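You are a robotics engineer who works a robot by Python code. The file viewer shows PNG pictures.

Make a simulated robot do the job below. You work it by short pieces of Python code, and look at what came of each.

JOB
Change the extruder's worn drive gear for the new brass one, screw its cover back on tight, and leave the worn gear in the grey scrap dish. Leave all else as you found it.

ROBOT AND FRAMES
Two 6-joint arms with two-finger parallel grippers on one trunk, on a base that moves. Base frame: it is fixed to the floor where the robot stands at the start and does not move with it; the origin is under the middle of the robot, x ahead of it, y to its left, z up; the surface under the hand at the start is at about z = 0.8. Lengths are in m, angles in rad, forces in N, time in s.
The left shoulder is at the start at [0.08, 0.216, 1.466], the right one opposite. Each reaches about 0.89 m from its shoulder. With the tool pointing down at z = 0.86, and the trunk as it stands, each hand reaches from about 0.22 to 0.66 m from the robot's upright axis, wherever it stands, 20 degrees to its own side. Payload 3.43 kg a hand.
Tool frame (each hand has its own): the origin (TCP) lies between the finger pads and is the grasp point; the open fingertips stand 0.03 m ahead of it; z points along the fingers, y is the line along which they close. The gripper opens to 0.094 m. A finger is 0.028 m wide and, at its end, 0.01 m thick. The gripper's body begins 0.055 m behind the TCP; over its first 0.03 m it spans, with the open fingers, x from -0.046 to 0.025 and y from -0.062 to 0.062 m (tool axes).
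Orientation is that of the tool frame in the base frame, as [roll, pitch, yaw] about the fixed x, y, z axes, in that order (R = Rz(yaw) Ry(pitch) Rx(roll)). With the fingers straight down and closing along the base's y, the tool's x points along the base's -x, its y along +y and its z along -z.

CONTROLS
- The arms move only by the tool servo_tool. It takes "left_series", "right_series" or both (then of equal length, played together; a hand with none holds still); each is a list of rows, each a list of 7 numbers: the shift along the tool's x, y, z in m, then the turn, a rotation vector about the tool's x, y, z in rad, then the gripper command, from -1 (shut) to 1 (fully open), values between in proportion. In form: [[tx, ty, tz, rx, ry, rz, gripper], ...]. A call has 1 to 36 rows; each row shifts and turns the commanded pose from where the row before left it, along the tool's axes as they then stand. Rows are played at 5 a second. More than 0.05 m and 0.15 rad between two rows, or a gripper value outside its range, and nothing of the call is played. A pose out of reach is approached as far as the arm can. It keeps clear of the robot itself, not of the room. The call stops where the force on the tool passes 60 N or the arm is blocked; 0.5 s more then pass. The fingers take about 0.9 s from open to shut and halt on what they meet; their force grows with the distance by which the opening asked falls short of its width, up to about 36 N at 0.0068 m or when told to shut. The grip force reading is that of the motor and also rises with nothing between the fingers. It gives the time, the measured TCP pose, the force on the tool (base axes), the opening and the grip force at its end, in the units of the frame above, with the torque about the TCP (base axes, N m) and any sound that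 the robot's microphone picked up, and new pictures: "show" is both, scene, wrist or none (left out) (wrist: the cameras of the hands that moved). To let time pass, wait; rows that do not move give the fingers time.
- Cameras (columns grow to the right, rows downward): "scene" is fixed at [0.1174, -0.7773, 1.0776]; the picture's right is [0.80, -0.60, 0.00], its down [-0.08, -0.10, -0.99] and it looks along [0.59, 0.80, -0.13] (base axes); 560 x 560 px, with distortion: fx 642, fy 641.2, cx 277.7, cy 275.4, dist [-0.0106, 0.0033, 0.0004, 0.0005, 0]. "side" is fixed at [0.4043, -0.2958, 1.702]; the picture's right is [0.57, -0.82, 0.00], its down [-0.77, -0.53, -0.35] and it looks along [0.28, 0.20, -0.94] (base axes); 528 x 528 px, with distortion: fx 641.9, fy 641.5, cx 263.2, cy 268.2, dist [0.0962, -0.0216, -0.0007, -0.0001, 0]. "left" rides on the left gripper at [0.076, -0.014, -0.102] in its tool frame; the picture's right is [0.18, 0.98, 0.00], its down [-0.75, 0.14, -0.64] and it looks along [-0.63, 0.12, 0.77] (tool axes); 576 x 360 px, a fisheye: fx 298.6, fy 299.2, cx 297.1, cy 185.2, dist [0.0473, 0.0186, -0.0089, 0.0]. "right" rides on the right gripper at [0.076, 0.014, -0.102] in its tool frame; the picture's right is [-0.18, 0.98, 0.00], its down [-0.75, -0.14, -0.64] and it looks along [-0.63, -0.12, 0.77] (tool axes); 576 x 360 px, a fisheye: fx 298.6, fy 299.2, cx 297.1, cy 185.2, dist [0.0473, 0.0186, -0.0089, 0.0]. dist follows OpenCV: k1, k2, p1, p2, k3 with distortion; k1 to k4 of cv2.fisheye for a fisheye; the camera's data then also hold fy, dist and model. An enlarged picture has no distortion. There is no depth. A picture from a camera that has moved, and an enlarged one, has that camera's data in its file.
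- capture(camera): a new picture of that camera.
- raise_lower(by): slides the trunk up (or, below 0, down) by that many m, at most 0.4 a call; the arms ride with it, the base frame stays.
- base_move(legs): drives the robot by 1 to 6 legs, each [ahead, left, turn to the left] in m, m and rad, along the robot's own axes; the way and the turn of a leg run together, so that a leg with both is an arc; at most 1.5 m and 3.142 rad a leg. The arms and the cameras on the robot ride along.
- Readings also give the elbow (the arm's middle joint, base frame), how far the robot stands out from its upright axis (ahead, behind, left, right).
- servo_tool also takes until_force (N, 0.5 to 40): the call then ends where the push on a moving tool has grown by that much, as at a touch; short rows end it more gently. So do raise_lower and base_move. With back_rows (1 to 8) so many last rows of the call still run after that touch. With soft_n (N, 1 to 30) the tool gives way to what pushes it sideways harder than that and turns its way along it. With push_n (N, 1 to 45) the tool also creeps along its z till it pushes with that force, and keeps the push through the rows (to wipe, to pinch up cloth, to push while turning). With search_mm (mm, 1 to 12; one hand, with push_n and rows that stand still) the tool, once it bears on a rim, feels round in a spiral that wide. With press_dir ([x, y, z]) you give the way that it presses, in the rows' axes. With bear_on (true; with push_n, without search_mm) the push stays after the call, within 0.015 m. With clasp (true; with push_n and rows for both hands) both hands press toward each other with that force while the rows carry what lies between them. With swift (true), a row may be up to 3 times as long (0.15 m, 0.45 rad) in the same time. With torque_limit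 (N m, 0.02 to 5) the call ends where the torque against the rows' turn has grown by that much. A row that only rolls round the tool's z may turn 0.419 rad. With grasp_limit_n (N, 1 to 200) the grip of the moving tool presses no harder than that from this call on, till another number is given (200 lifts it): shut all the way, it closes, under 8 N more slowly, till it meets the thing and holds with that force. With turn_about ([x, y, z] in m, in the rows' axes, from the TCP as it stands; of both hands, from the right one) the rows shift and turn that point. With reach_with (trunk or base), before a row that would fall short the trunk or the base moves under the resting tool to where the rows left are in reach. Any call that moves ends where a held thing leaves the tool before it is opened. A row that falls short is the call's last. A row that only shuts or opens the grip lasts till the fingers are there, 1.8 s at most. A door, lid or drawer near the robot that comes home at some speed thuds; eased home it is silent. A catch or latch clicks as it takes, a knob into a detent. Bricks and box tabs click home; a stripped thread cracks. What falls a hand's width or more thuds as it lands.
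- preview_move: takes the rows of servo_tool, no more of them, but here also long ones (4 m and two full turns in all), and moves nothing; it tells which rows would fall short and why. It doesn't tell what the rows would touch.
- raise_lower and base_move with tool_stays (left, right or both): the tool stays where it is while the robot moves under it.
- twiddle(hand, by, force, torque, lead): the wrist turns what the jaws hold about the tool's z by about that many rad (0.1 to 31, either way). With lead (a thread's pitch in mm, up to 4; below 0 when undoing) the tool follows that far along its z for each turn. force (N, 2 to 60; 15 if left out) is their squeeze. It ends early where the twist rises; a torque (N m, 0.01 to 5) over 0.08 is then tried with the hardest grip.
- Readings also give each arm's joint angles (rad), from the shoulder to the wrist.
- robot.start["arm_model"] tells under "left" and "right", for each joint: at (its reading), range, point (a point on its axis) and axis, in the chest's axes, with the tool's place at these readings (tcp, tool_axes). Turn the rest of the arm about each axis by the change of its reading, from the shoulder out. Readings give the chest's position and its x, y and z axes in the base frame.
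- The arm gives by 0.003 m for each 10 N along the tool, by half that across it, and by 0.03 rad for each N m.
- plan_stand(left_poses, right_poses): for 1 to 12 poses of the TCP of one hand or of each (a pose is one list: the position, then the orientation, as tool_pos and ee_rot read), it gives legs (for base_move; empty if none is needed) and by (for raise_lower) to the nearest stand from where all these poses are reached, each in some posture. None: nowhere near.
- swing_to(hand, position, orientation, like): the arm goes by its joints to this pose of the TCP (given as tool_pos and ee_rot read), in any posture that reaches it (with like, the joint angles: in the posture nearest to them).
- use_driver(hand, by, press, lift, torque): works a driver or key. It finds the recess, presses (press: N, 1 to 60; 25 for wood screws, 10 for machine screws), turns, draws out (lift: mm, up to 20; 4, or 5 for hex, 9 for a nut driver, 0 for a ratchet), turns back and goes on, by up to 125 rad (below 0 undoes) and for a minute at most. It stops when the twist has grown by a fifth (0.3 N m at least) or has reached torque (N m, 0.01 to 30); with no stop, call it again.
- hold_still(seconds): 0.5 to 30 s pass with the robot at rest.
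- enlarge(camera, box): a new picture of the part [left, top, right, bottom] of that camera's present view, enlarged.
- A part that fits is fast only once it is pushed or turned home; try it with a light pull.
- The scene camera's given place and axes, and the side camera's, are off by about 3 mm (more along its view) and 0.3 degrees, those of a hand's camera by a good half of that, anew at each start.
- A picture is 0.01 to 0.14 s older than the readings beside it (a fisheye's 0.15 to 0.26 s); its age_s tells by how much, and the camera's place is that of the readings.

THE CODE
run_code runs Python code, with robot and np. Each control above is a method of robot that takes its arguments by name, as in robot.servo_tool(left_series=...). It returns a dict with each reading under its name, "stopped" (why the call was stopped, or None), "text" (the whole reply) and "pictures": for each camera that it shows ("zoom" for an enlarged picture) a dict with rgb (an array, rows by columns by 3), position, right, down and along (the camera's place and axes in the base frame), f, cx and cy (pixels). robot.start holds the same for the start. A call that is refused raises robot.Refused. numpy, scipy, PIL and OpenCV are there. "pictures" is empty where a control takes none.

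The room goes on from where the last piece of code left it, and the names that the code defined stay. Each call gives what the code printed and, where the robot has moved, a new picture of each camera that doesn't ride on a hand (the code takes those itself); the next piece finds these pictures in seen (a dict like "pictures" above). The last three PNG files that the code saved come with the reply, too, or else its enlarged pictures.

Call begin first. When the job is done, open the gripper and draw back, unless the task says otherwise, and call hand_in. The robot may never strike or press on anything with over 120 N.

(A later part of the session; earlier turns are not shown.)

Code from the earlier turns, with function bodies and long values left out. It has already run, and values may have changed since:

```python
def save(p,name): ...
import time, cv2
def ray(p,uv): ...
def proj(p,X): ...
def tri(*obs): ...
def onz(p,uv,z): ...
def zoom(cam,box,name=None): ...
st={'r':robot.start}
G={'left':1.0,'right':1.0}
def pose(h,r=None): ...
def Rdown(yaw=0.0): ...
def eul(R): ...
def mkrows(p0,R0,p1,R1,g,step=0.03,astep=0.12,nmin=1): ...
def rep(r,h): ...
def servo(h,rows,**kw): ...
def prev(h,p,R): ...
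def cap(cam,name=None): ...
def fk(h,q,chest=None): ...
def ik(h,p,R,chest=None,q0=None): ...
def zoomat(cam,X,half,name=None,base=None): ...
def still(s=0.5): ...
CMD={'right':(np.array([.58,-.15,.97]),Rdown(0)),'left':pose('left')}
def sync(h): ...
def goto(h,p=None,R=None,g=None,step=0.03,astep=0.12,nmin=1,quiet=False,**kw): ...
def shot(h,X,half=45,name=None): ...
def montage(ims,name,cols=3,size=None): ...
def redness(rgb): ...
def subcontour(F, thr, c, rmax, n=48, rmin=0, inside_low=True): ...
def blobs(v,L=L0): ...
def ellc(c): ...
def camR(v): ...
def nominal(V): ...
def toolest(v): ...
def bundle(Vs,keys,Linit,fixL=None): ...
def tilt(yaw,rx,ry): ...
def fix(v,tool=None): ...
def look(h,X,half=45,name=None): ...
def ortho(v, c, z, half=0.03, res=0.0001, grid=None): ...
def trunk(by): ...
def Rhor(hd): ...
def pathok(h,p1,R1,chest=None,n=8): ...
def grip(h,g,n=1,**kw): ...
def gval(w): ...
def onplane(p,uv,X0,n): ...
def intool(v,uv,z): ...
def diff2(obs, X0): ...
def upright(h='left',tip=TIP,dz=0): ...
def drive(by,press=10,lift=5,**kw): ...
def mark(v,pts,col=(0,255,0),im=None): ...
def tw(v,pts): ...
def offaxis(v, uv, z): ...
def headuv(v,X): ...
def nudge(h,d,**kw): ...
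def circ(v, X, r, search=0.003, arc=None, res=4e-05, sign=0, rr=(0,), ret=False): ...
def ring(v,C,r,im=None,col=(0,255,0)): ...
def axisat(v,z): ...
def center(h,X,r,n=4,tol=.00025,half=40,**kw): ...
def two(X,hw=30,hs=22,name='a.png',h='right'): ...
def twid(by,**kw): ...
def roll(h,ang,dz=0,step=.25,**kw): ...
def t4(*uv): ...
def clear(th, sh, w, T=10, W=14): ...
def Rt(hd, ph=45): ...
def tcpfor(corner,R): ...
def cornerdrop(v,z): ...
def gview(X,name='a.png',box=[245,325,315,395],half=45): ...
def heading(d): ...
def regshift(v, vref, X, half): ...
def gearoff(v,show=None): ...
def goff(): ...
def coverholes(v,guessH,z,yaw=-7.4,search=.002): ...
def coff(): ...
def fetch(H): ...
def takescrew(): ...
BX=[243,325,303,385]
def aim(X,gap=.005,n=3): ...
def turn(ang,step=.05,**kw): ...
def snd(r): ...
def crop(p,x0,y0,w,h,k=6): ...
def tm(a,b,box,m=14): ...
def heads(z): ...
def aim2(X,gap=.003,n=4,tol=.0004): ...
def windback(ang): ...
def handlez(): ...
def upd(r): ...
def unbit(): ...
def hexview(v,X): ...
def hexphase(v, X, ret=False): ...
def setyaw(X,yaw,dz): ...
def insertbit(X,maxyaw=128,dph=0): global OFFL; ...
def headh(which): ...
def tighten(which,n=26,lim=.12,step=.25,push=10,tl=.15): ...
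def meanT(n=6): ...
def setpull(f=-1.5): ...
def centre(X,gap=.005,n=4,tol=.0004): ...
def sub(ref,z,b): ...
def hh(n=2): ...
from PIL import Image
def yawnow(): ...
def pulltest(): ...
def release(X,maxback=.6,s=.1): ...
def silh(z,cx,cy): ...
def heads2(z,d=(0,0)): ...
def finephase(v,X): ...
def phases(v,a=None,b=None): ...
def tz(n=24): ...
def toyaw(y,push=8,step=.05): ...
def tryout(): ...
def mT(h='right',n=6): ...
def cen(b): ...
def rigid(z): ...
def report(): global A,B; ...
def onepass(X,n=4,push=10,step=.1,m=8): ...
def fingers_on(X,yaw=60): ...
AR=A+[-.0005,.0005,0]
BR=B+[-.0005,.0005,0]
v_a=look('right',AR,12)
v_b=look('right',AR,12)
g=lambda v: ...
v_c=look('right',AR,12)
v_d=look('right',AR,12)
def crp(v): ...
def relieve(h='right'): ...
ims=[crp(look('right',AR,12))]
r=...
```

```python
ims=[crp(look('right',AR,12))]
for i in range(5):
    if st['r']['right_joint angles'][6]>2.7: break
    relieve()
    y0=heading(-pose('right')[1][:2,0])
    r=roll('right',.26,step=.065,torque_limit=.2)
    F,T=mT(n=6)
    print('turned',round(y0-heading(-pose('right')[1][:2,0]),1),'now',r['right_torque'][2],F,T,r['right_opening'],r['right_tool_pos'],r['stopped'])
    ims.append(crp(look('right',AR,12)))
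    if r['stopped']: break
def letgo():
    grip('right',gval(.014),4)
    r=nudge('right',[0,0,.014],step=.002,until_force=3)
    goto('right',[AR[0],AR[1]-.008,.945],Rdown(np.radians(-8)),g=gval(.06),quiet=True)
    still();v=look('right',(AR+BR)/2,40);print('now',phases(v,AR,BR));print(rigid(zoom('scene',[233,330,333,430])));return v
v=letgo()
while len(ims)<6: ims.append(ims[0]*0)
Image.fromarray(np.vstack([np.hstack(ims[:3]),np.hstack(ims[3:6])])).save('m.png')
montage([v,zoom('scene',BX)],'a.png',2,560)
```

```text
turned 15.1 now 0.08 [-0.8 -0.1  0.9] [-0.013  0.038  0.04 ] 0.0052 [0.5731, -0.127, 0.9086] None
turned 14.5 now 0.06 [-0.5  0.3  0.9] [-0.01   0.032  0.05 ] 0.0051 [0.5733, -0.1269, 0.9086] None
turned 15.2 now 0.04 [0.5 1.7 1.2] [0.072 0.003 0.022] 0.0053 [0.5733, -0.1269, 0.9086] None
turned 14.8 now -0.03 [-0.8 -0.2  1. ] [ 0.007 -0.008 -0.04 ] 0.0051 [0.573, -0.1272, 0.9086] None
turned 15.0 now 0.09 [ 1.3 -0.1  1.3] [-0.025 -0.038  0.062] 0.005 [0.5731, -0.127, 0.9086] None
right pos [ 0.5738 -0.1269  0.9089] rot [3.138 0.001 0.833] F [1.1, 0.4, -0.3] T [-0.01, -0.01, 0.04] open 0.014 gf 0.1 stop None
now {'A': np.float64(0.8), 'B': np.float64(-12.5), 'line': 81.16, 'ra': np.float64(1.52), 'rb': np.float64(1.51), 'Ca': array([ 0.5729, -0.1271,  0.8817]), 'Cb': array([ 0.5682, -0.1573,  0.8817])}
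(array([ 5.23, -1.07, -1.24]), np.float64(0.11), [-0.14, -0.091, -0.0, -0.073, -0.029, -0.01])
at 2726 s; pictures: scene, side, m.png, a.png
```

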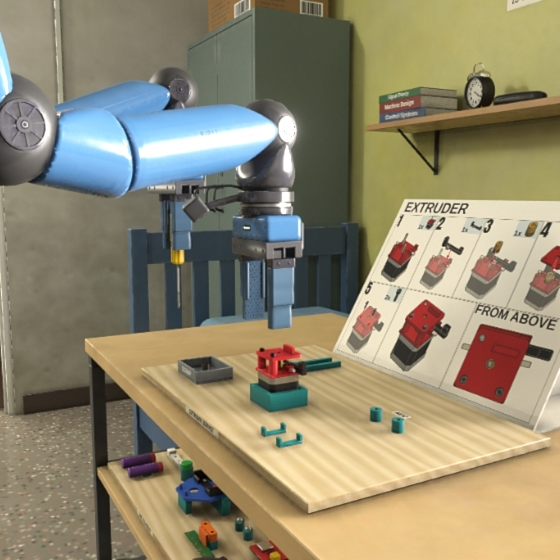

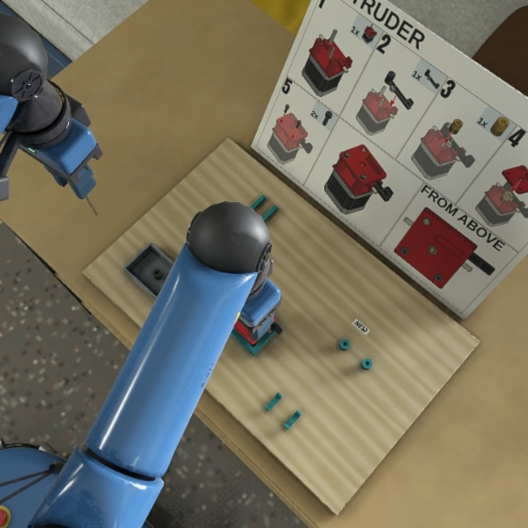

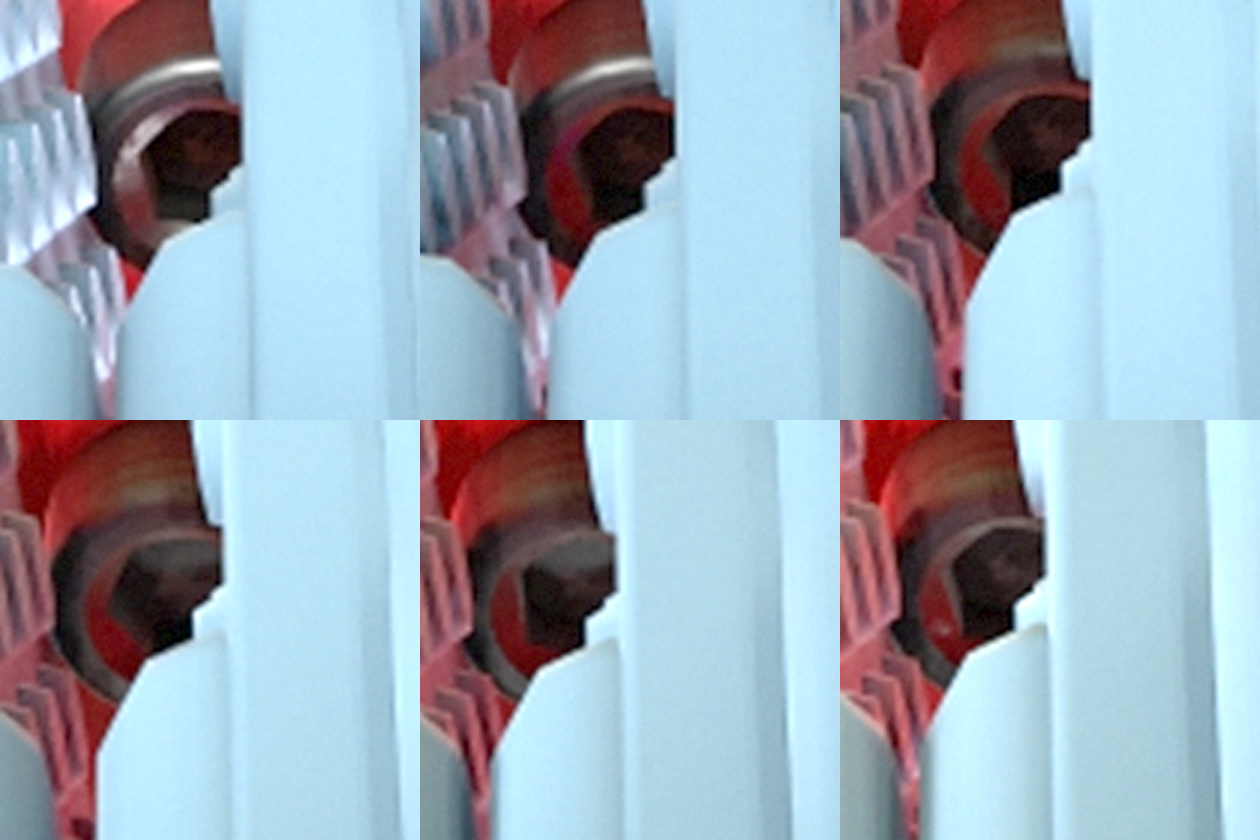

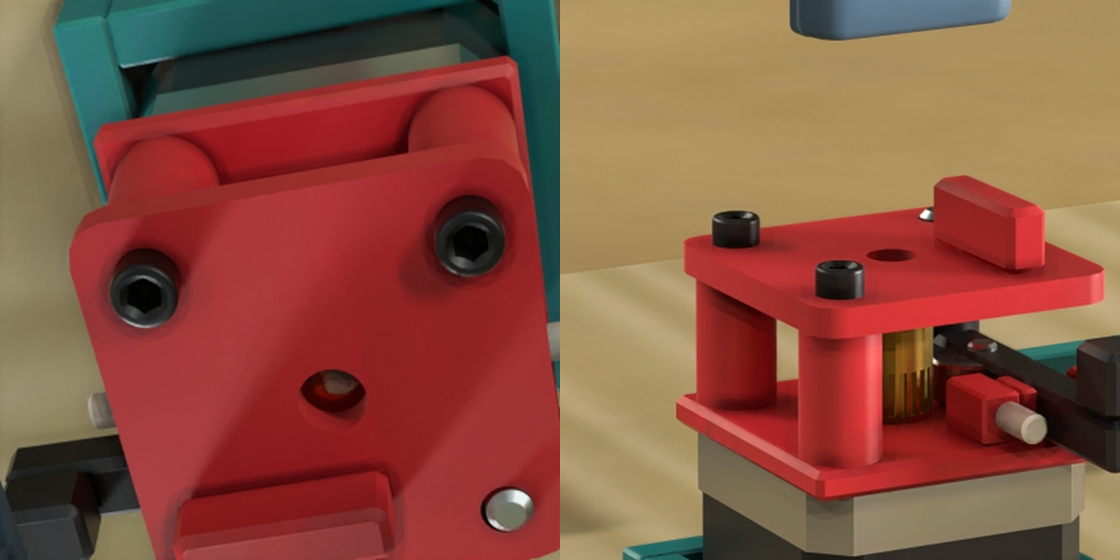

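```python
P_=phases(v,AR,BR);AR=P_['Ca'].copy();BR=P_['Cb'].copy()
v=look('right',BR+[.012,0,0],55)
O=ortho(v,BR+[.012,0,0],.8817,.03,.0001).copy()
c=(300,300+120)
for rad,col in((213,(0,255,0)),(238,(255,255,0))): cv2.circle(O,c,rad,col,1)
O2=ortho(v,BR+[.012,0,0],.8855,.03,.0001).copy()
for rad,col in((213,(0,255,0)),(238,(255,255,0))): cv2.circle(O2,c,rad,col,1)
O3=ortho(v,BR+[.012,0,0],.8775,.03,.0001).copy()
for rad,col in((213,(0,255,0)),(238,(255,255,0))): cv2.circle(O3,c,rad,col,1)
Image.fromarray(np.hstack([O3,O2])).save('m.png');print(v['position'])
```

```text
[ 0.4998 -0.1112  1.0497]
at 2726 s; pictures: m.png
```

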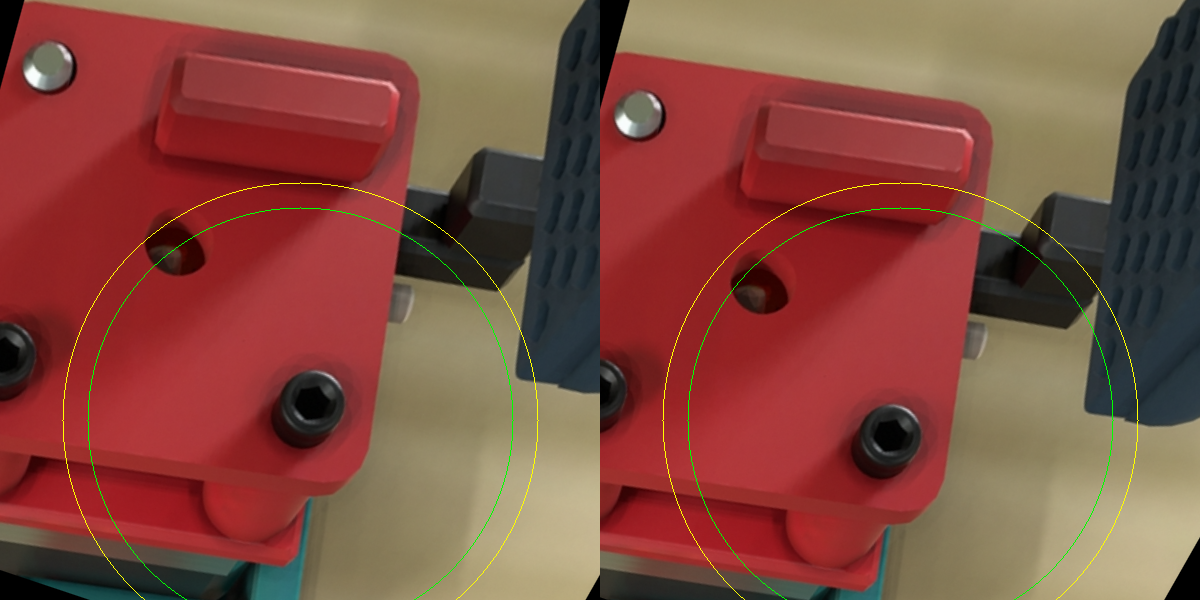

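```python
goto('right',[BR[0],BR[1],.945],Rdown(np.radians(82)),g=gval(.012),quiet=True)
goto('right',[BR[0],BR[1],.921],quiet=True)
v,C=center('right',BR,.0031,n=4,tol=.0005,arc=120,sign=1,search=.0035)
s,ph,C2=hexphase(v,C);print(C,C2,s)
r=nudge('right',[0,0,.9087-CMD['right'][0][2]],step=.001,until_force=2.5,quiet=False)
for i in range(3):
    still();v=look('right',C,30);s,ph,C2=hexphase(v,C);d=C2-axisat(v,C[2]);print(np.round(d*1000,2),round(s,2))
    if np.linalg.norm(d)<.0006 or np.linalg.norm(d)>.003: break
    nudge('right',d*.7,nmin=2)
rep(still(),'right')
montage([mark(v,[axisat(v,C[2])]),zoom('scene',BX)],'m.png',2,560)
```

```text
off mm [-2.1 -2.4] tool [ 0.569  -0.1569  0.9213] seen [ 0.5667 -0.1592  0.8817]
  off mm [0.75 1.5 ] tool [ 0.5683 -0.1599  0.9211] seen [ 0.5689 -0.1583  0.8817]
  off mm [0.67 0.15] tool [ 0.5689 -0.1593  0.9217] seen [ 0.5694 -0.159   0.8817]
  off mm [ 0.71 -0.08] tool [ 0.5692 -0.1593  0.9214] seen [ 0.5697 -0.1593  0.8817]
[ 0.5697 -0.1593  0.8817] [ 0.5694 -0.1593  0.8817] 1.1644166707992554
right pos [ 0.5709 -0.1585  0.9091] rot [ 3.137  0.002 -1.713] F [0.4, -0.5, -0.9] T [-0.04, 0.01, 0.03] open 0.0121 gf 0.0 stop None
    err mm [ 3.5 -0.4  0.4] ang 0.0056
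[ 0.07 -0.62  0.  ] 0.72
[0.21 0.07 0.  ] 0.77
right pos [ 0.5689 -0.1596  0.9099] rot [ 3.137  0.002 -1.713] F [-0.6, 0.0, 0.7] T [-0.02, 0.05, 0.0] open 0.0121 gf 0.0 stop None
at 2738 s; pictures: scene, side, m.png
```

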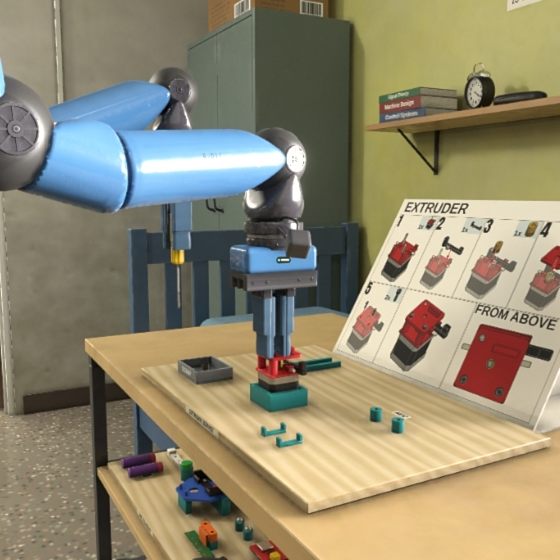

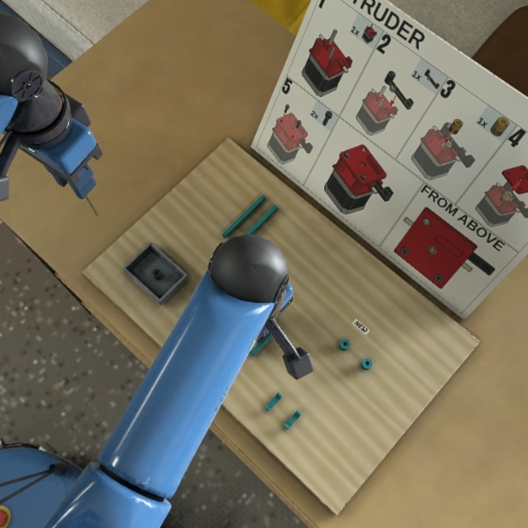

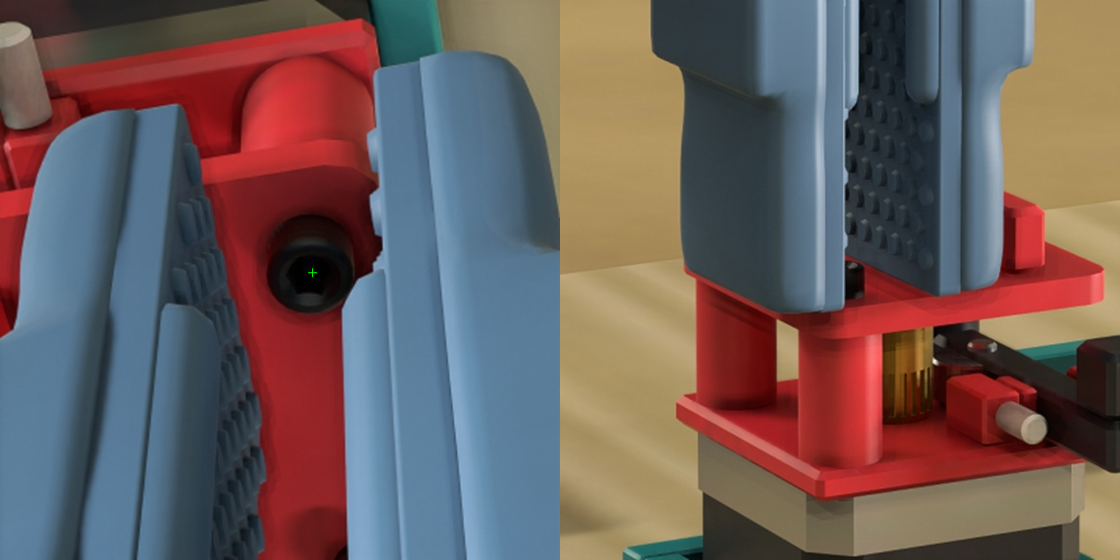

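```python
r=grip('right',-1,3,grasp_limit_n=15);relieve()
r=grip('right',-1,4,grasp_limit_n=200);print(mT(n=4))
def crp2(v,X):
    u,w=np.array(proj(v,[X])).ravel()[:2].astype(int);c=v['rgb'][w-70:w+70,u-70:u+70]
    return cv2.resize(np.clip(255*(c/110.)**.7,0,255).astype(np.uint8),None,fx=2,fy=2,interpolation=cv2.INTER_CUBIC)
BC=C2.copy();ims=[crp2(look('right',BC,12),BC)]
for i in range(11):
    relieve()
    y0=heading(-pose('right')[1][:2,0])
    r=roll('right',.262,step=.0655,torque_limit=.2)
    F,T=mT(n=5)
    print(round(heading(-pose('right')[1][:2,0]),1),'now',r['right_torque'][2],F,T,r['right_opening'],r['right_tool_pos'],r['stopped'])
    ims.append(crp2(look('right',BC,12),BC))
    if r['stopped'] or np.linalg.norm(F)>4.5: break
while len(ims)<12: ims.append(ims[0]*0)
Image.fromarray(np.vstack([np.hstack(ims[:6]),np.hstack(ims[6:12])])).save('m.png')
zoom('scene',BX,'a.png');
```

```text
right pos [ 0.5685 -0.1592  0.9098] rot [ 3.14   0.002 -1.71 ] F [-0.6, 0.6, 0.9] T [0.0, -0.02, 0.02] open 0.0054 gf 15.7 stop None
right pos [ 0.5685 -0.159   0.9095] rot [ 3.14   0.001 -1.708] F [1.0, -0.5, 1.8] T [-0.04, 0.0, 0.06] open 0.005 gf 36.0 stop None
(array([ 2. , -1.2,  1. ]), array([-0.068, -0.06 ,  0.062]))
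67.2 now 0.07 [-1.3  0.4  0.6] [-0.004 -0.014  0.054] 0.005 [0.5683, -0.1594, 0.9095] None
52.6 now 0.02 [-0.6  0.1  0. ] [-0.006  0.022  0.056] 0.0049 [0.5685, -0.1592, 0.9095] None
37.2 now 0.0 [-1.2  0.   0.5] [-0.04   0.008  0.006] 0.0054 [0.5685, -0.1591, 0.9096] None
22.1 now -0.08 [-1.3  0.4 -0. ] [-0.026  0.03  -0.05 ] 0.005 [0.5685, -0.1593, 0.9096] None
7.3 now 0.08 [ 1.1 -1.9  1.3] [-0.012 -0.034  0.068] 0.0048 [0.5675, -0.1581, 0.91] None
-7.4 now 0.05 [-0.   1.7 -0.2] [ 0.088 -0.01   0.064] 0.005 [0.5675, -0.1578, 0.9099] None
-22.8 now 0.05 [-0.2  1.2 -0.1] [0.016 0.01  0.056] 0.005 [0.5679, -0.1565, 0.9101] None
-37.7 now 0.03 [ 1.  -1.2  0.8] [-0.012 -0.048  0.032] 0.0054 [0.568, -0.1563, 0.91] None
-53.0 now -0.01 [2.2 0.7 1. ] [ 0.048 -0.092 -0.016] 0.0052 [0.5682, -0.1562, 0.9101] None
-67.8 now -0.03 [ 0.9  1.4 -0.1] [ 0.034 -0.036  0.018] 0.0047 [0.568, -0.1563, 0.9101] None
-82.8 now 0.05 [-0.9 -0.1  0. ] [-0.002 -0.006  0.052] 0.0049 [0.5689, -0.1576, 0.9093] None
at 2802 s; pictures: scene, side, m.png, a.png
```

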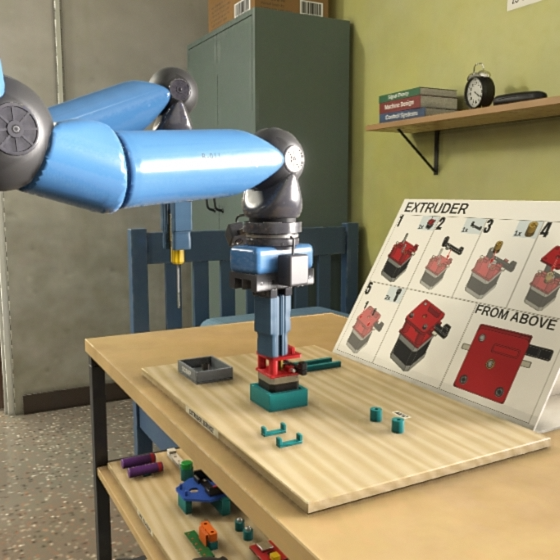

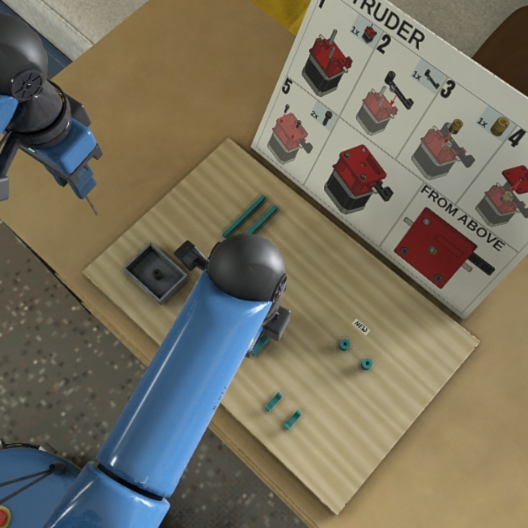

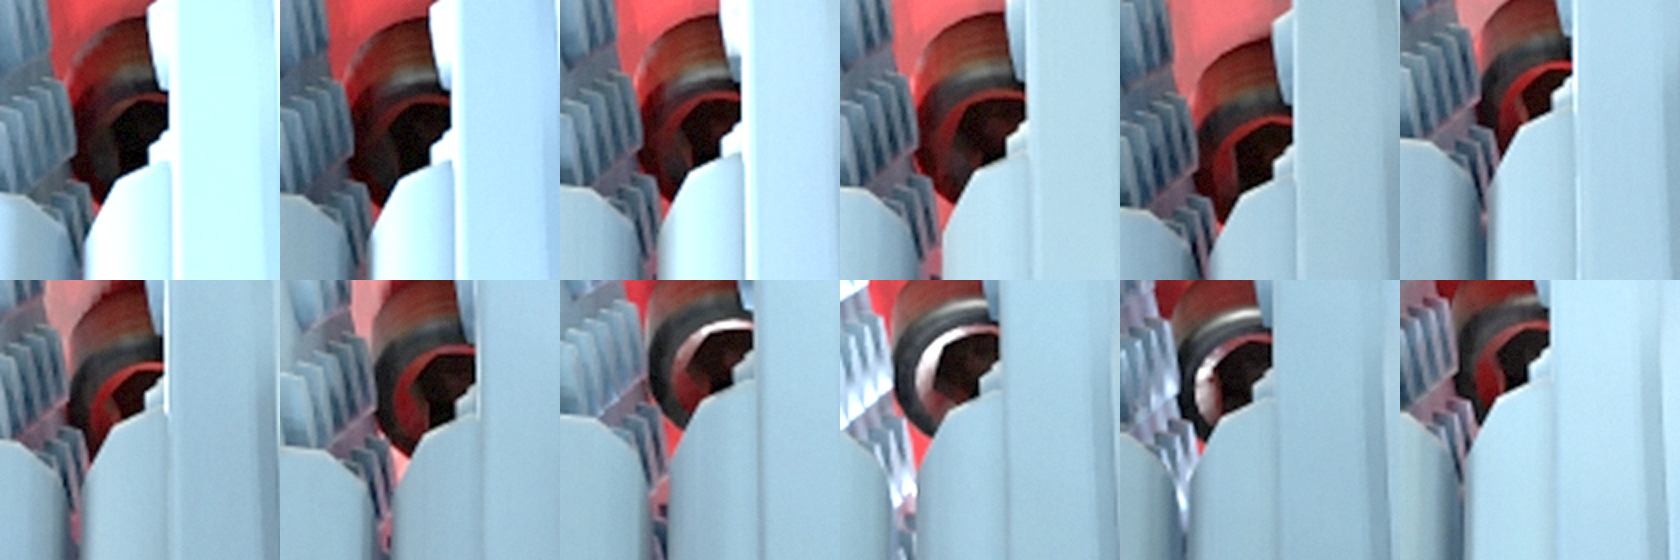

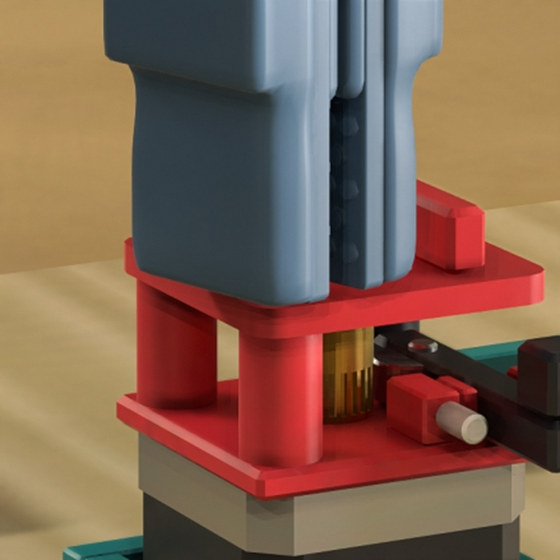

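```python
relieve()
r=roll('right',.262,step=.0655,torque_limit=.2);print(mT(n=5),r['stopped']);relieve()
grip('right',gval(.012),4)
r=nudge('right',[0,0,.016],step=.002,until_force=3,quiet=False)
goto('right',[AR[0],AR[1]-.008,.945],Rdown(np.radians(-8)),g=gval(.012),quiet=True)
grip('right',gval(.06),2)
still();v=look('right',(AR+BR)/2,40);print('now',phases(v,AR,BR));print(rigid(zoom('scene',[233,330,333,430])))
montage([v,zoom('scene',BX)],'a.png',2,560)
```

```text
(array([ 1.6, -1.6,  1.2]), array([-0.06 , -0.052,  0.068])) None
right pos [ 0.5702 -0.1574  0.9096] rot [-3.139 -0.002  1.437] F [0.0, -0.7, -1.3] T [0.01, -0.02, 0.01] open 0.0115 gf 0.0 stop None
right pos [ 0.5685 -0.1577  0.9271] rot [-3.139 -0.002  1.437] F [-0.3, -0.4, 0.0] T [0.02, -0.01, 0.01] open 0.0115 gf 0.1 stop None
    err mm [ 0.1 -0.5  2.4] ang 0.0089
right pos [ 0.5745 -0.135   0.9464] rot [-3.14  -0.001  3.007] F [1.2, 0.2, 0.2] T [0.0, -0.03, -0.02] open 0.0604 gf 0.0 stop None
now {'A': np.float64(0.4), 'B': np.float64(-22.6), 'line': 81.09, 'ra': np.float64(1.52), 'rb': np.float64(1.52), 'Ca': array([ 0.5733, -0.1272,  0.8817]), 'Cb': array([ 0.5686, -0.1575,  0.8817])}
(array([ 5.22, -1.11, -1.25]), np.float64(0.1), [-0.138, -0.098, -0.01, -0.138, -0.072, -0.01])
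at 2819 s; pictures: scene, side, a.png
```

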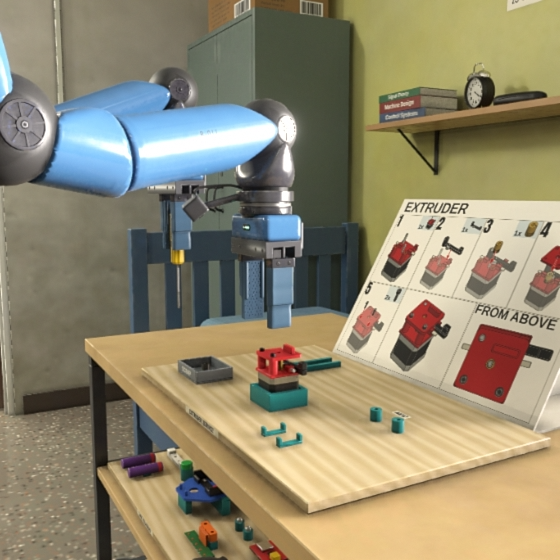

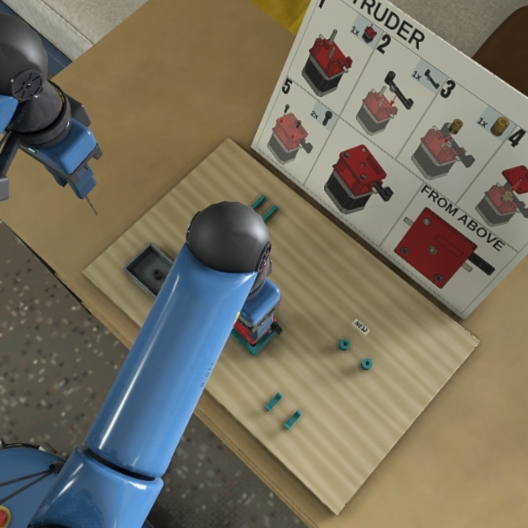

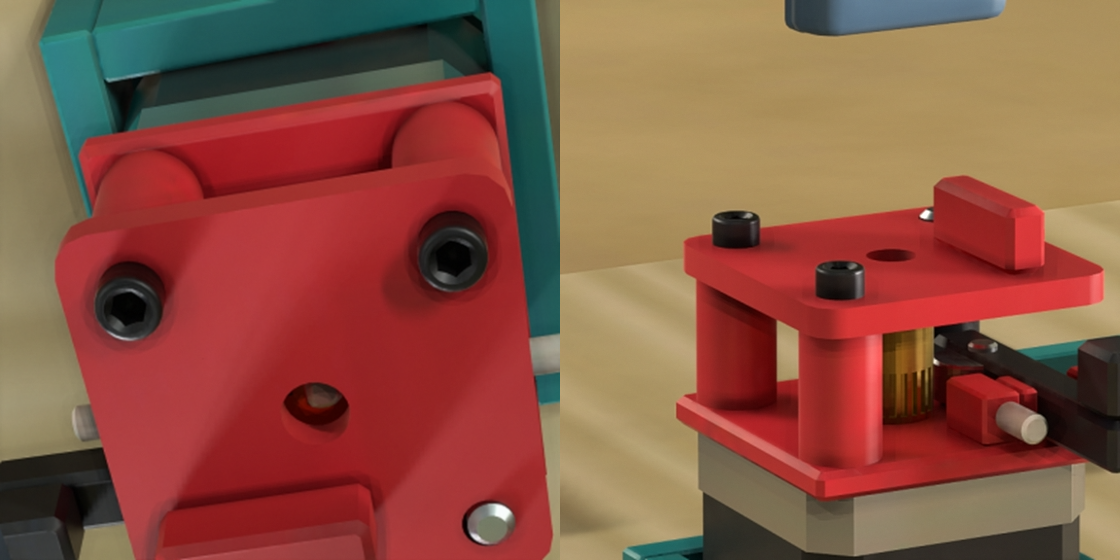

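```python
def seat_fingers(X,yaw=82):
    goto('right',[X[0],X[1],.945],Rdown(np.radians(yaw)),g=gval(.012),quiet=True)
    goto('right',[X[0],X[1],.921],quiet=True)
    v,C=center('right',X,.0031,n=4,tol=.0006,arc=120,sign=1,search=.0035)
    r=nudge('right',[0,0,.9087-CMD['right'][0][2]],step=.001,until_force=2.5,quiet=False)
    for i in range(3):
        still();v=look('right',C,30);s,ph,C2=hexphase(v,C);d=C2-axisat(v,C[2]);print(np.round(d*1000,2),round(s,2))
        if np.linalg.norm(d)<.0006 or np.linalg.norm(d)>.003: break
        nudge('right',d*.7,nmin=2)
    return np.linalg.norm(d)<.0015
def hardturn():
    r=grip('right',-1,3,grasp_limit_n=15);relieve()
    r=grip('right',-1,4,grasp_limit_n=200)
    for i in range(6):
        relieve()
        r=roll('right',.5236,step=.27,torque_limit=.2)
        F,T=mT(n=4)
        print(round(heading(-pose('right')[1][:2,0]),1),'now',r['right_torque'][2],F,T,r['right_opening'],r['stopped'])
        if r['stopped'] or np.linalg.norm(F)>5: break
    for i in range(4):
        F,T=mT(n=6)
        if T[2]>.035: break
        r=roll('right',.15,step=.075,torque_limit=.2)
    print('end',round(heading(-pose('right')[1][:2,0]),1),T);relieve()
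def offandlook():
    grip('right',gval(.011),4)
    r=nudge('right',[0,0,.016],step=.002,until_force=3)
    goto('right',[AR[0],AR[1]-.008,.945],Rdown(np.radians(-8)),g=gval(.012),quiet=True)
    grip('right',gval(.06),2)
    still();v=look('right',(AR+BR)/2,40);print('now',phases(v,AR,BR));print(rigid(zoom('scene',[233,330,333,430])));return v
if seat_fingers(AR):
    hardturn();v=offandlook()
montage([v,zoom('scene',BX)],'a.png',2,560)
```

```text
off mm [ 0.98 -1.1 ] tool [ 0.574  -0.1275  0.9212] seen [ 0.5748 -0.1284  0.8817]
  off mm [-0.32 -0.2 ] tool [ 0.5743 -0.1274  0.921 ] seen [ 0.5738 -0.1274  0.8817]
right pos [ 0.575  -0.1281  0.9097] rot [ 3.134  0.003 -1.705] F [-0.3, 0.2, -0.2] T [0.03, -0.01, 0.03] open 0.0118 gf 0.0 stop None
    err mm [ 1.2 -0.   1. ] ang 0.0098
[-0.47 -0.39  0.  ] 0.73
[-0.39 -0.46  0.  ] 0.71
[-0.45 -0.45  0.  ] 0.73
right pos [ 0.5722 -0.1301  0.9105] rot [-3.14  -0.002 -1.704] F [-0.4, -0.5, 1.2] T [0.03, 0.07, 0.0] open 0.0056 gf 15.2 stop None
right pos [ 0.5722 -0.13    0.9104] rot [-3.141 -0.002 -1.706] F [-1.0, 0.5, 1.0] T [-0.02, 0.04, 0.01] open 0.0053 gf 36.1 stop None
52.6 now 0.06 [-1.2  0.4  0.8] [0.012 0.015 0.028] 0.0048 None
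22.7 now -0.01 [-0.4  0.7  0.1] [ 0.02   0.03  -0.005] 0.0055 None
-7.5 now 0.03 [0.8 1.8 1.1] [ 0.062 -0.028  0.05 ] 0.0048 None
-37.6 now -0.02 [1.7 1.1 1.2] [ 0.022 -0.04  -0.012] 0.0052 None
-67.4 now 0.07 [ 0.4  0.6 -0.1] [ 0.032 -0.02   0.038] 0.0048 None
-97.7 now 0.01 [-0.5 -0.2  0.2] [ 0.002  0.022 -0.02 ] 0.0051 None
end -114.7 [-0.002 -0.023  0.053]
right pos [ 0.5721 -0.1285  0.9098] rot [3.139 0.002 1.139] F [1.3, 0.7, -0.2] T [0.02, 0.01, 0.02] open 0.011 gf 0.1 stop None
right pos [ 0.5724 -0.1358  0.9474] rot [ 3.141 -0.002  3.01 ] F [1.4, 0.1, -0.6] T [0.01, -0.02, 0.0] open 0.0597 gf 0.1 stop None
now {'A': np.float64(16.2), 'B': np.float64(-22.4), 'line': 81.68, 'ra': np.float64(1.53), 'rb': np.float64(1.52), 'Ca': array([ 0.5724, -0.1281,  0.8817]), 'Cb': array([ 0.568 , -0.1585,  0.8817])}
(array([ 5.02, -1.32, -0.24]), np.float64(0.11), [-0.14, -0.106, 0.01, -0.161, -0.075, 0.07])
at 2879 s; pictures: scene, side, a.png
```

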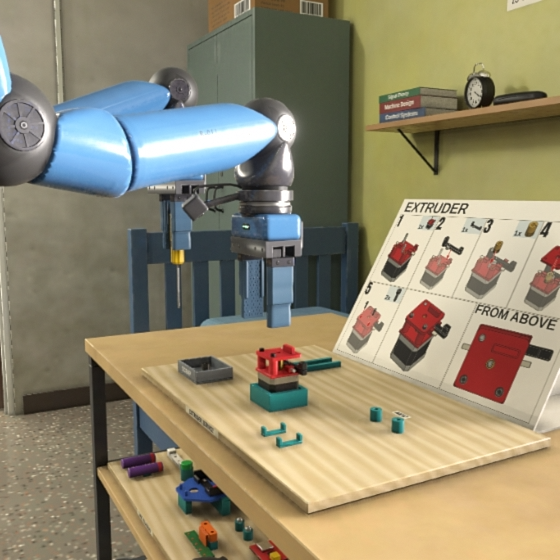

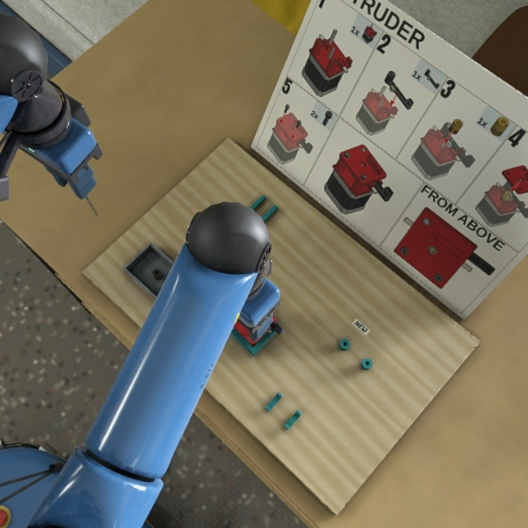

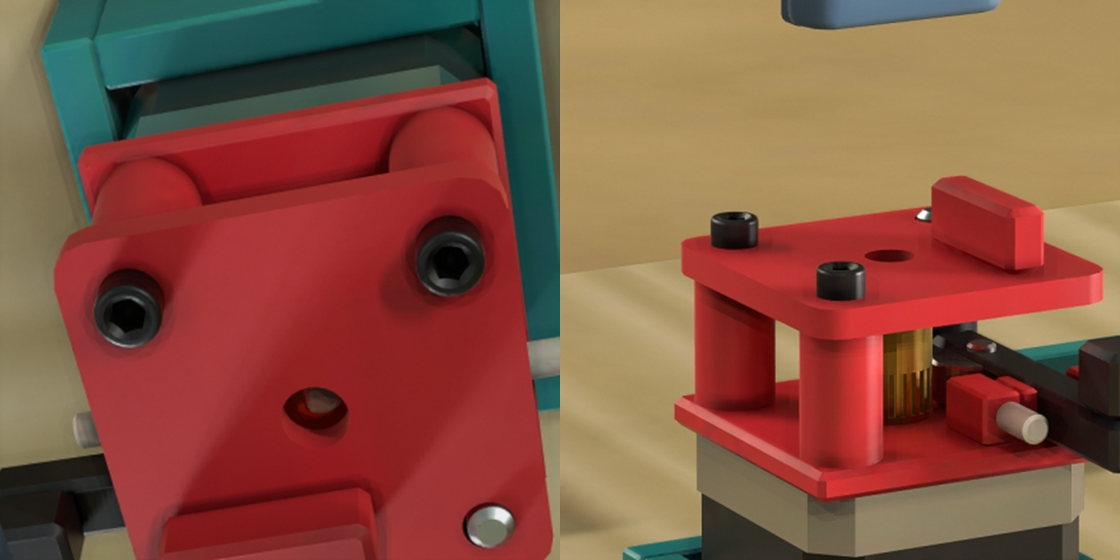

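```python
P_=phases(v,AR,BR);AR=P_['Ca'].copy();BR=P_['Cb'].copy()
ya=(P_['A']+P_['line']-90)%60+60-2;print(ya)
def snug():
    r=grip('right',-1,3,grasp_limit_n=15);relieve()
    r=grip('right',-1,4,grasp_limit_n=200);ims=[]
    for i in range(9):
        relieve()
        r=roll('right',.131,step=.044,torque_limit=.2)
        F,T=mT(n=10);p,R=pose('right')
        print(round(heading(-R[:2,0]),1),F,T,r['right_opening'],r['stopped'])
        ims.append(crp2(look('right',AR,12),AR))
        if r['stopped'] or np.linalg.norm(F)>5 or (i>=2 and T[2]<.04): break
    while len(ims)<10: ims.append(ims[0]*0)
    Image.fromarray(np.vstack([np.hstack(ims[:5]),np.hstack(ims[5:10])])).save('m.png');relieve()
if seat_fingers(AR,ya):
    snug();v=offandlook()
montage([v,zoom('scene',BX)],'a.png',2,560)
```

```text
65.88000000000001
  off mm [ 0.93 -0.09] tool [ 0.5723 -0.1281  0.9236] seen [ 0.5731 -0.128   0.8817]
  off mm [0.04 0.19] tool [ 0.5737 -0.1287  0.9236] seen [ 0.5735 -0.1284  0.8817]
right pos [ 0.5729 -0.1299  0.9108] rot [ 3.136  0.001 -1.986] F [-0.4, -1.5, -0.6] T [0.0, 0.0, 0.0] open 0.0124 gf 0.2 stop None
    err mm [-0.3 -1.7  2.1] ang 0.0081
[-0.57  0.78  0.  ] 0.69
[0.   0.28 0.  ] 0.74
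right pos [ 0.5726 -0.1274  0.9116] rot [ 3.136  0.001 -1.986] F [-0.1, 0.3, 3.7] T [0.02, -0.01, -0.01] open 0.0001 gf 28.0 stop None
right pos [ 0.5726 -0.1275  0.9116] rot [ 3.136  0.001 -1.986] F [-0.7, 0.5, 0.8] T [-0.03, 0.01, 0.03] open 0.0001 gf 28.0 stop None
58.6 [-0.2  0.   1.2] [-0.002 -0.006  0.001] 0.0001 None
51.4 [-0.2 -0.   1. ] [ 0.    -0.002 -0.004] 0.0001 None
43.8 [-0.3 -0.1  1. ] [-0.011  0.001  0.007] 0.0001 None
right pos [ 0.5735 -0.1281  0.9117] rot [ 3.141  0.001 -2.377] F [-0.8, -0.8, 1.1] T [-0.01, -0.02, -0.04] open 0.0109 gf 0.0 stop None
right pos [ 0.5732 -0.1354  0.9496] rot [ 3.139 -0.001  3.006] F [-0.4, 0.4, 0.1] T [-0.01, -0.05, 0.03] open 0.012 gf 0.0 stop None
    err mm [0.8 0.7 4.6] ang 0.0049
right pos [ 0.5737 -0.1366  0.947 ] rot [ 3.141 -0.001  3.006] F [-0.7, 0.4, 0.2] T [-0.02, 0.01, -0.02] open 0.0597 gf 0.1 stop None
now {'A': np.float64(21.4), 'B': np.float64(-22.6), 'line': 82.04, 'ra': np.float64(1.53), 'rb': np.float64(1.51), 'Ca': array([ 0.5731, -0.1273,  0.8817]), 'Cb': array([ 0.5689, -0.1576,  0.8817])}
(array([ 5.08, -1.22,  0.27]), np.float64(0.16), [-0.136, -0.098, 0.01, -0.15, -0.068, 0.08])
at 2918 s; pictures: scene, side, m.png, a.png
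```

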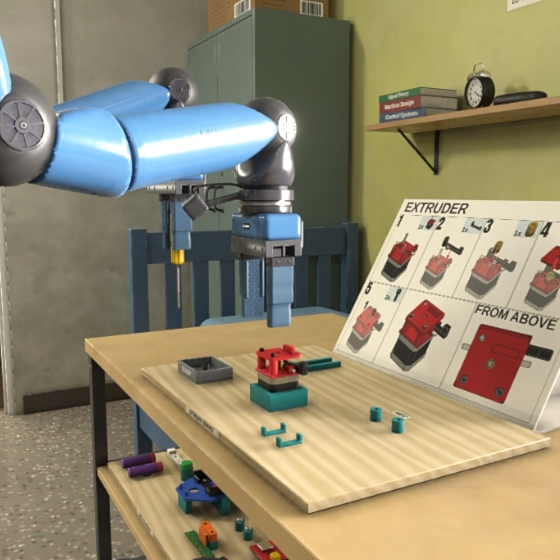

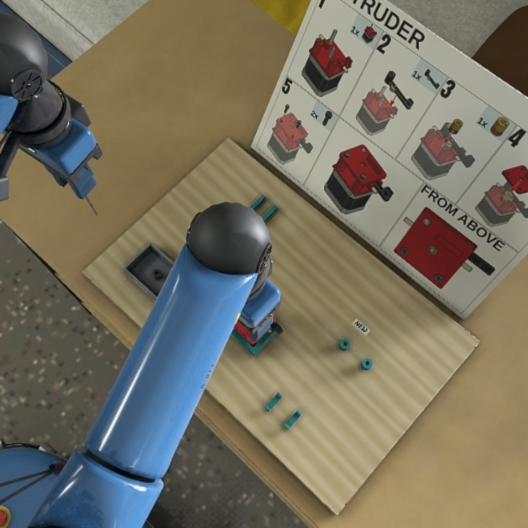

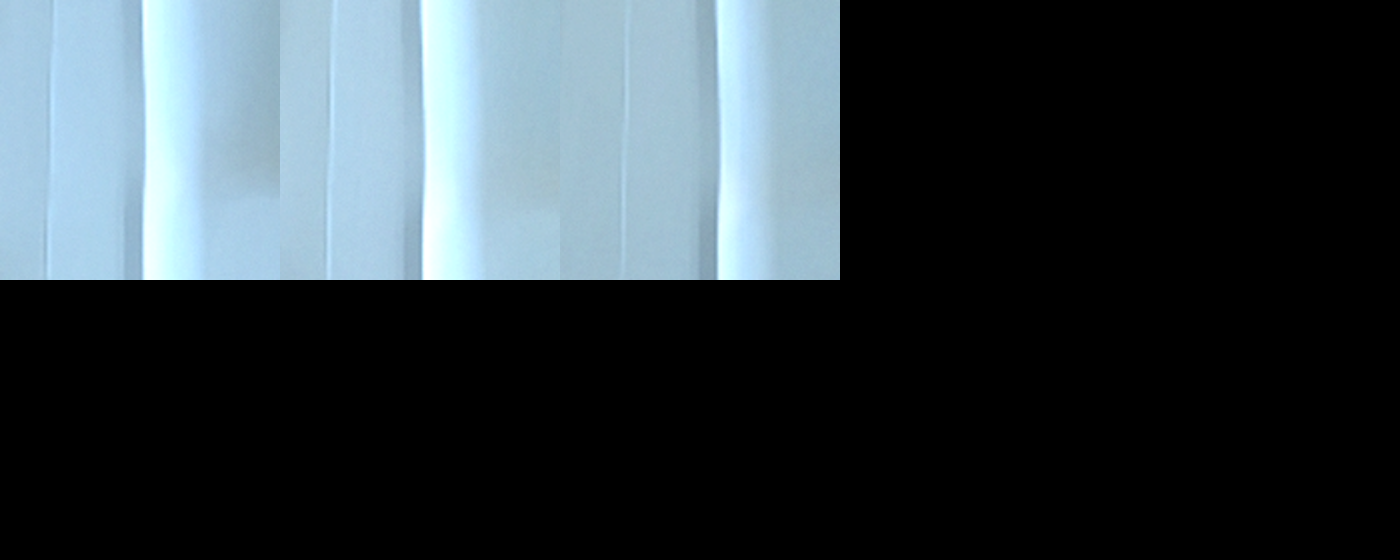

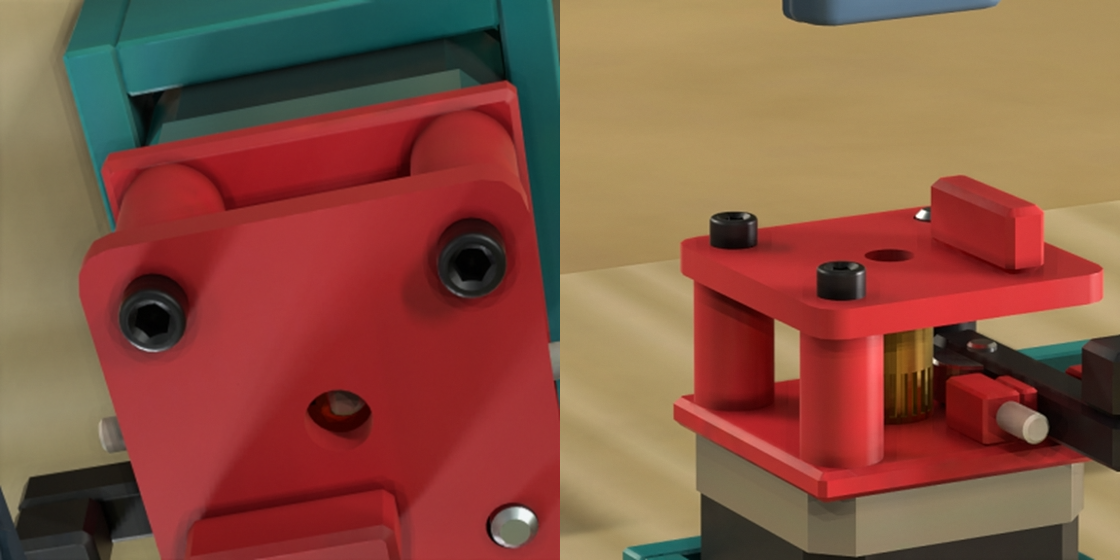

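```python
sync('right');r=servo('right',[[0,0,0,0,0,0,G['right']]]*2);sync('right')
P_=phases(v,AR,BR);AR=P_['Ca'].copy();BR=P_['Cb'].copy()
ya=(P_['A']+P_['line']-90)%60+60-2;print(ya)
ok=seat_fingers(AR,ya)
for i in range(4):
    r=still();dz=.9087-r['right_tool_pos'][2];print('z',r['right_tool_pos'],r['right_mean force'])
    if dz>-.0006 or r['right_mean force'][2]>1.5: break
    nudge('right',[0,0,dz],step=.0007,until_force=2.5)
v=look('right',AR,30);s,ph,C2=hexphase(v,AR);print(np.round((C2-axisat(v,AR[2]))*1000,2))
montage([mark(v,[axisat(v,AR[2])]),zoom('scene',BX)],'m.png',2,560)
```

```text
71.44
  off mm [ 0.75 -0.06] tool [ 0.5728 -0.128   0.9219] seen [ 0.5736 -0.1282  0.8817]
  off mm [ 0.38 -0.01] tool [ 0.5732 -0.128   0.9215] seen [ 0.5736 -0.1282  0.8817]
right pos [ 0.573  -0.1273  0.9087] rot [-3.139 -0.004 -1.891] F [-0.5, -0.4, -0.5] T [0.0, -0.02, 0.0] open 0.0121 gf 0.1 stop None
    err mm [-0.8  0.1  0. ] ang 0.0061
[-0.12 -0.87  0.  ] 0.74
[-0.05 -0.9   0.  ] 0.73
[0.14 0.11 0.  ] 0.72
z [0.5724, -0.1274, 0.9101] [-0.27, 0.12, -0.18]
right pos [ 0.5732 -0.1283  0.9078] rot [-3.137 -0.004 -1.89 ] F [0.8, -0.4, 0.7] T [-0.04, 0.0, 0.0] open 0.0121 gf 0.1 stop stopped in row 3 (right hand): the force on the tool changed by as much as was asked; the commanded pose now lies on the row's line, as far along as the tool got
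    err mm [-0.5  0.3  0.5] ang 0.0077
z [0.5732, -0.1283, 0.9078] [0.27, -0.06, 0.5]
[-0.27  0.1   0.  ]
at 2932 s; pictures: scene, side, m.png
```

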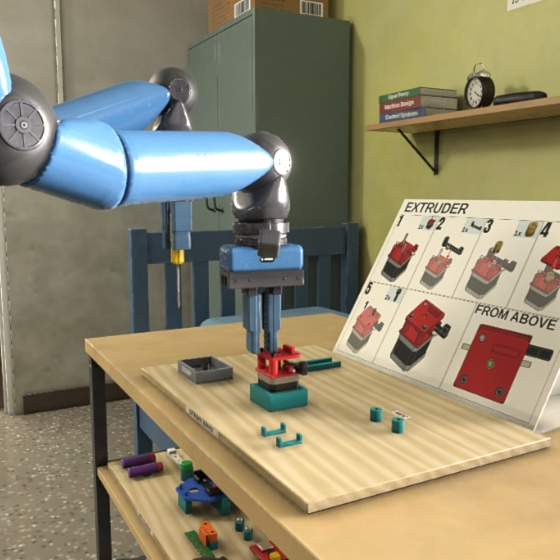

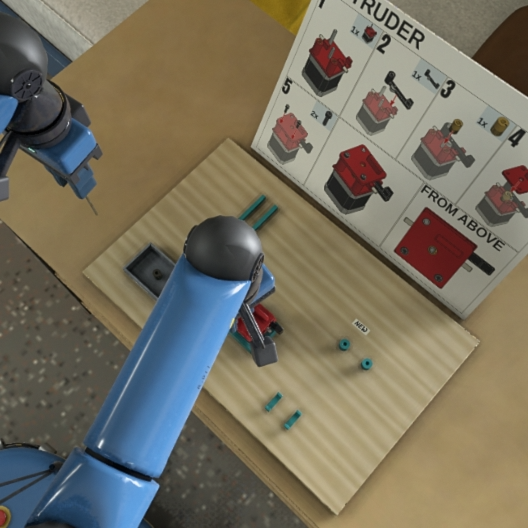

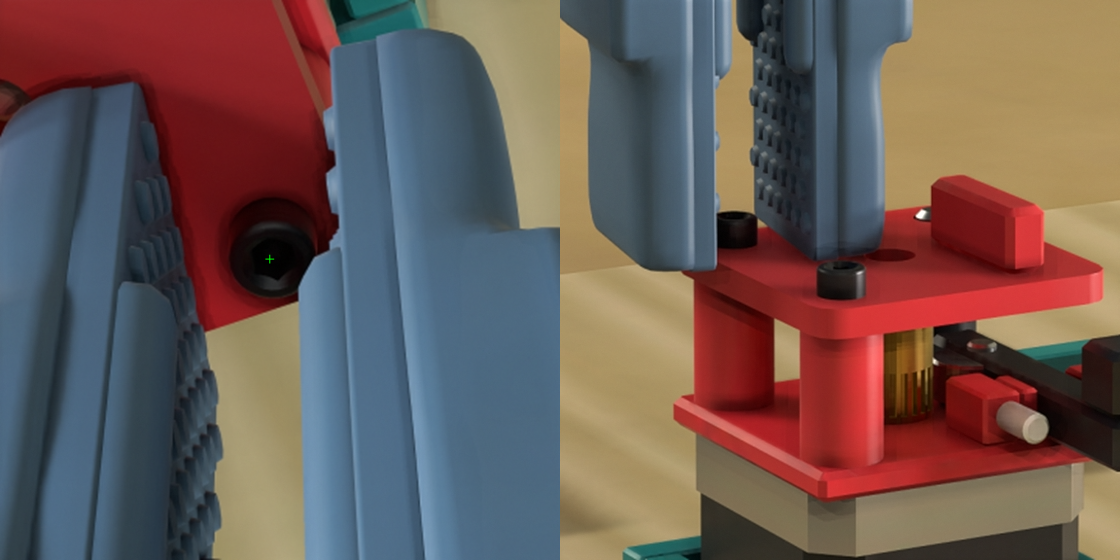

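```python
nudge('right',[0,0,.0007],nmin=2)
snug();v=offandlook()
montage([v,zoom('scene',BX)],'a.png',2,560)
```

```text
right pos [ 0.573  -0.1285  0.9081] rot [-3.139 -0.004 -1.89 ] F [-0.4, 1.2, -0.9] T [0.0, 0.01, 0.02] open 0.0058 gf 14.3 stop None
right pos [ 0.573  -0.1284  0.9081] rot [-3.139 -0.004 -1.89 ] F [1.0, -0.4, 0.2] T [-0.04, 0.01, -0.02] open 0.0051 gf 36.4 stop None
64.1 [0.5 2.1 0.9] [ 0.063 -0.009  0.021] 0.0057 None
56.8 [-0.7  0.3 -0. ] [-0.011  0.022  0.03 ] 0.0056 None
49.3 [-0.9  0.3  0. ] [0.015 0.02  0.04 ] 0.0054 None
41.9 [-0.7 -0.  -0.1] [0.007 0.042 0.038] 0.0054 None
right pos [ 0.5739 -0.1285  0.9085] rot [ 3.136  0.003 -2.411] F [-0.2, 0.0, 0.4] T [-0.02, 0.0, 0.0] open 0.0114 gf 0.1 stop None
right pos [ 0.573  -0.1369  0.9464] rot [ 3.133 -0.002  2.999] F [0.1, -0.8, 0.0] T [0.01, -0.02, 0.0] open 0.0595 gf 0.1 stop None
now {'A': np.float64(7.5), 'B': np.float64(-22.7), 'line': 81.1, 'ra': np.float64(1.53), 'rb': np.float64(1.52), 'Ca': array([ 0.5728, -0.128 ,  0.8817]), 'Cb': array([ 0.568 , -0.1584,  0.8817])}
(array([ 5.24, -1.24, -1.02]), np.float64(0.11), [-0.14, -0.081, 0.01, -0.145, -0.068, 0.01])
at 2973 s; pictures: scene, side, m.png, a.png
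```

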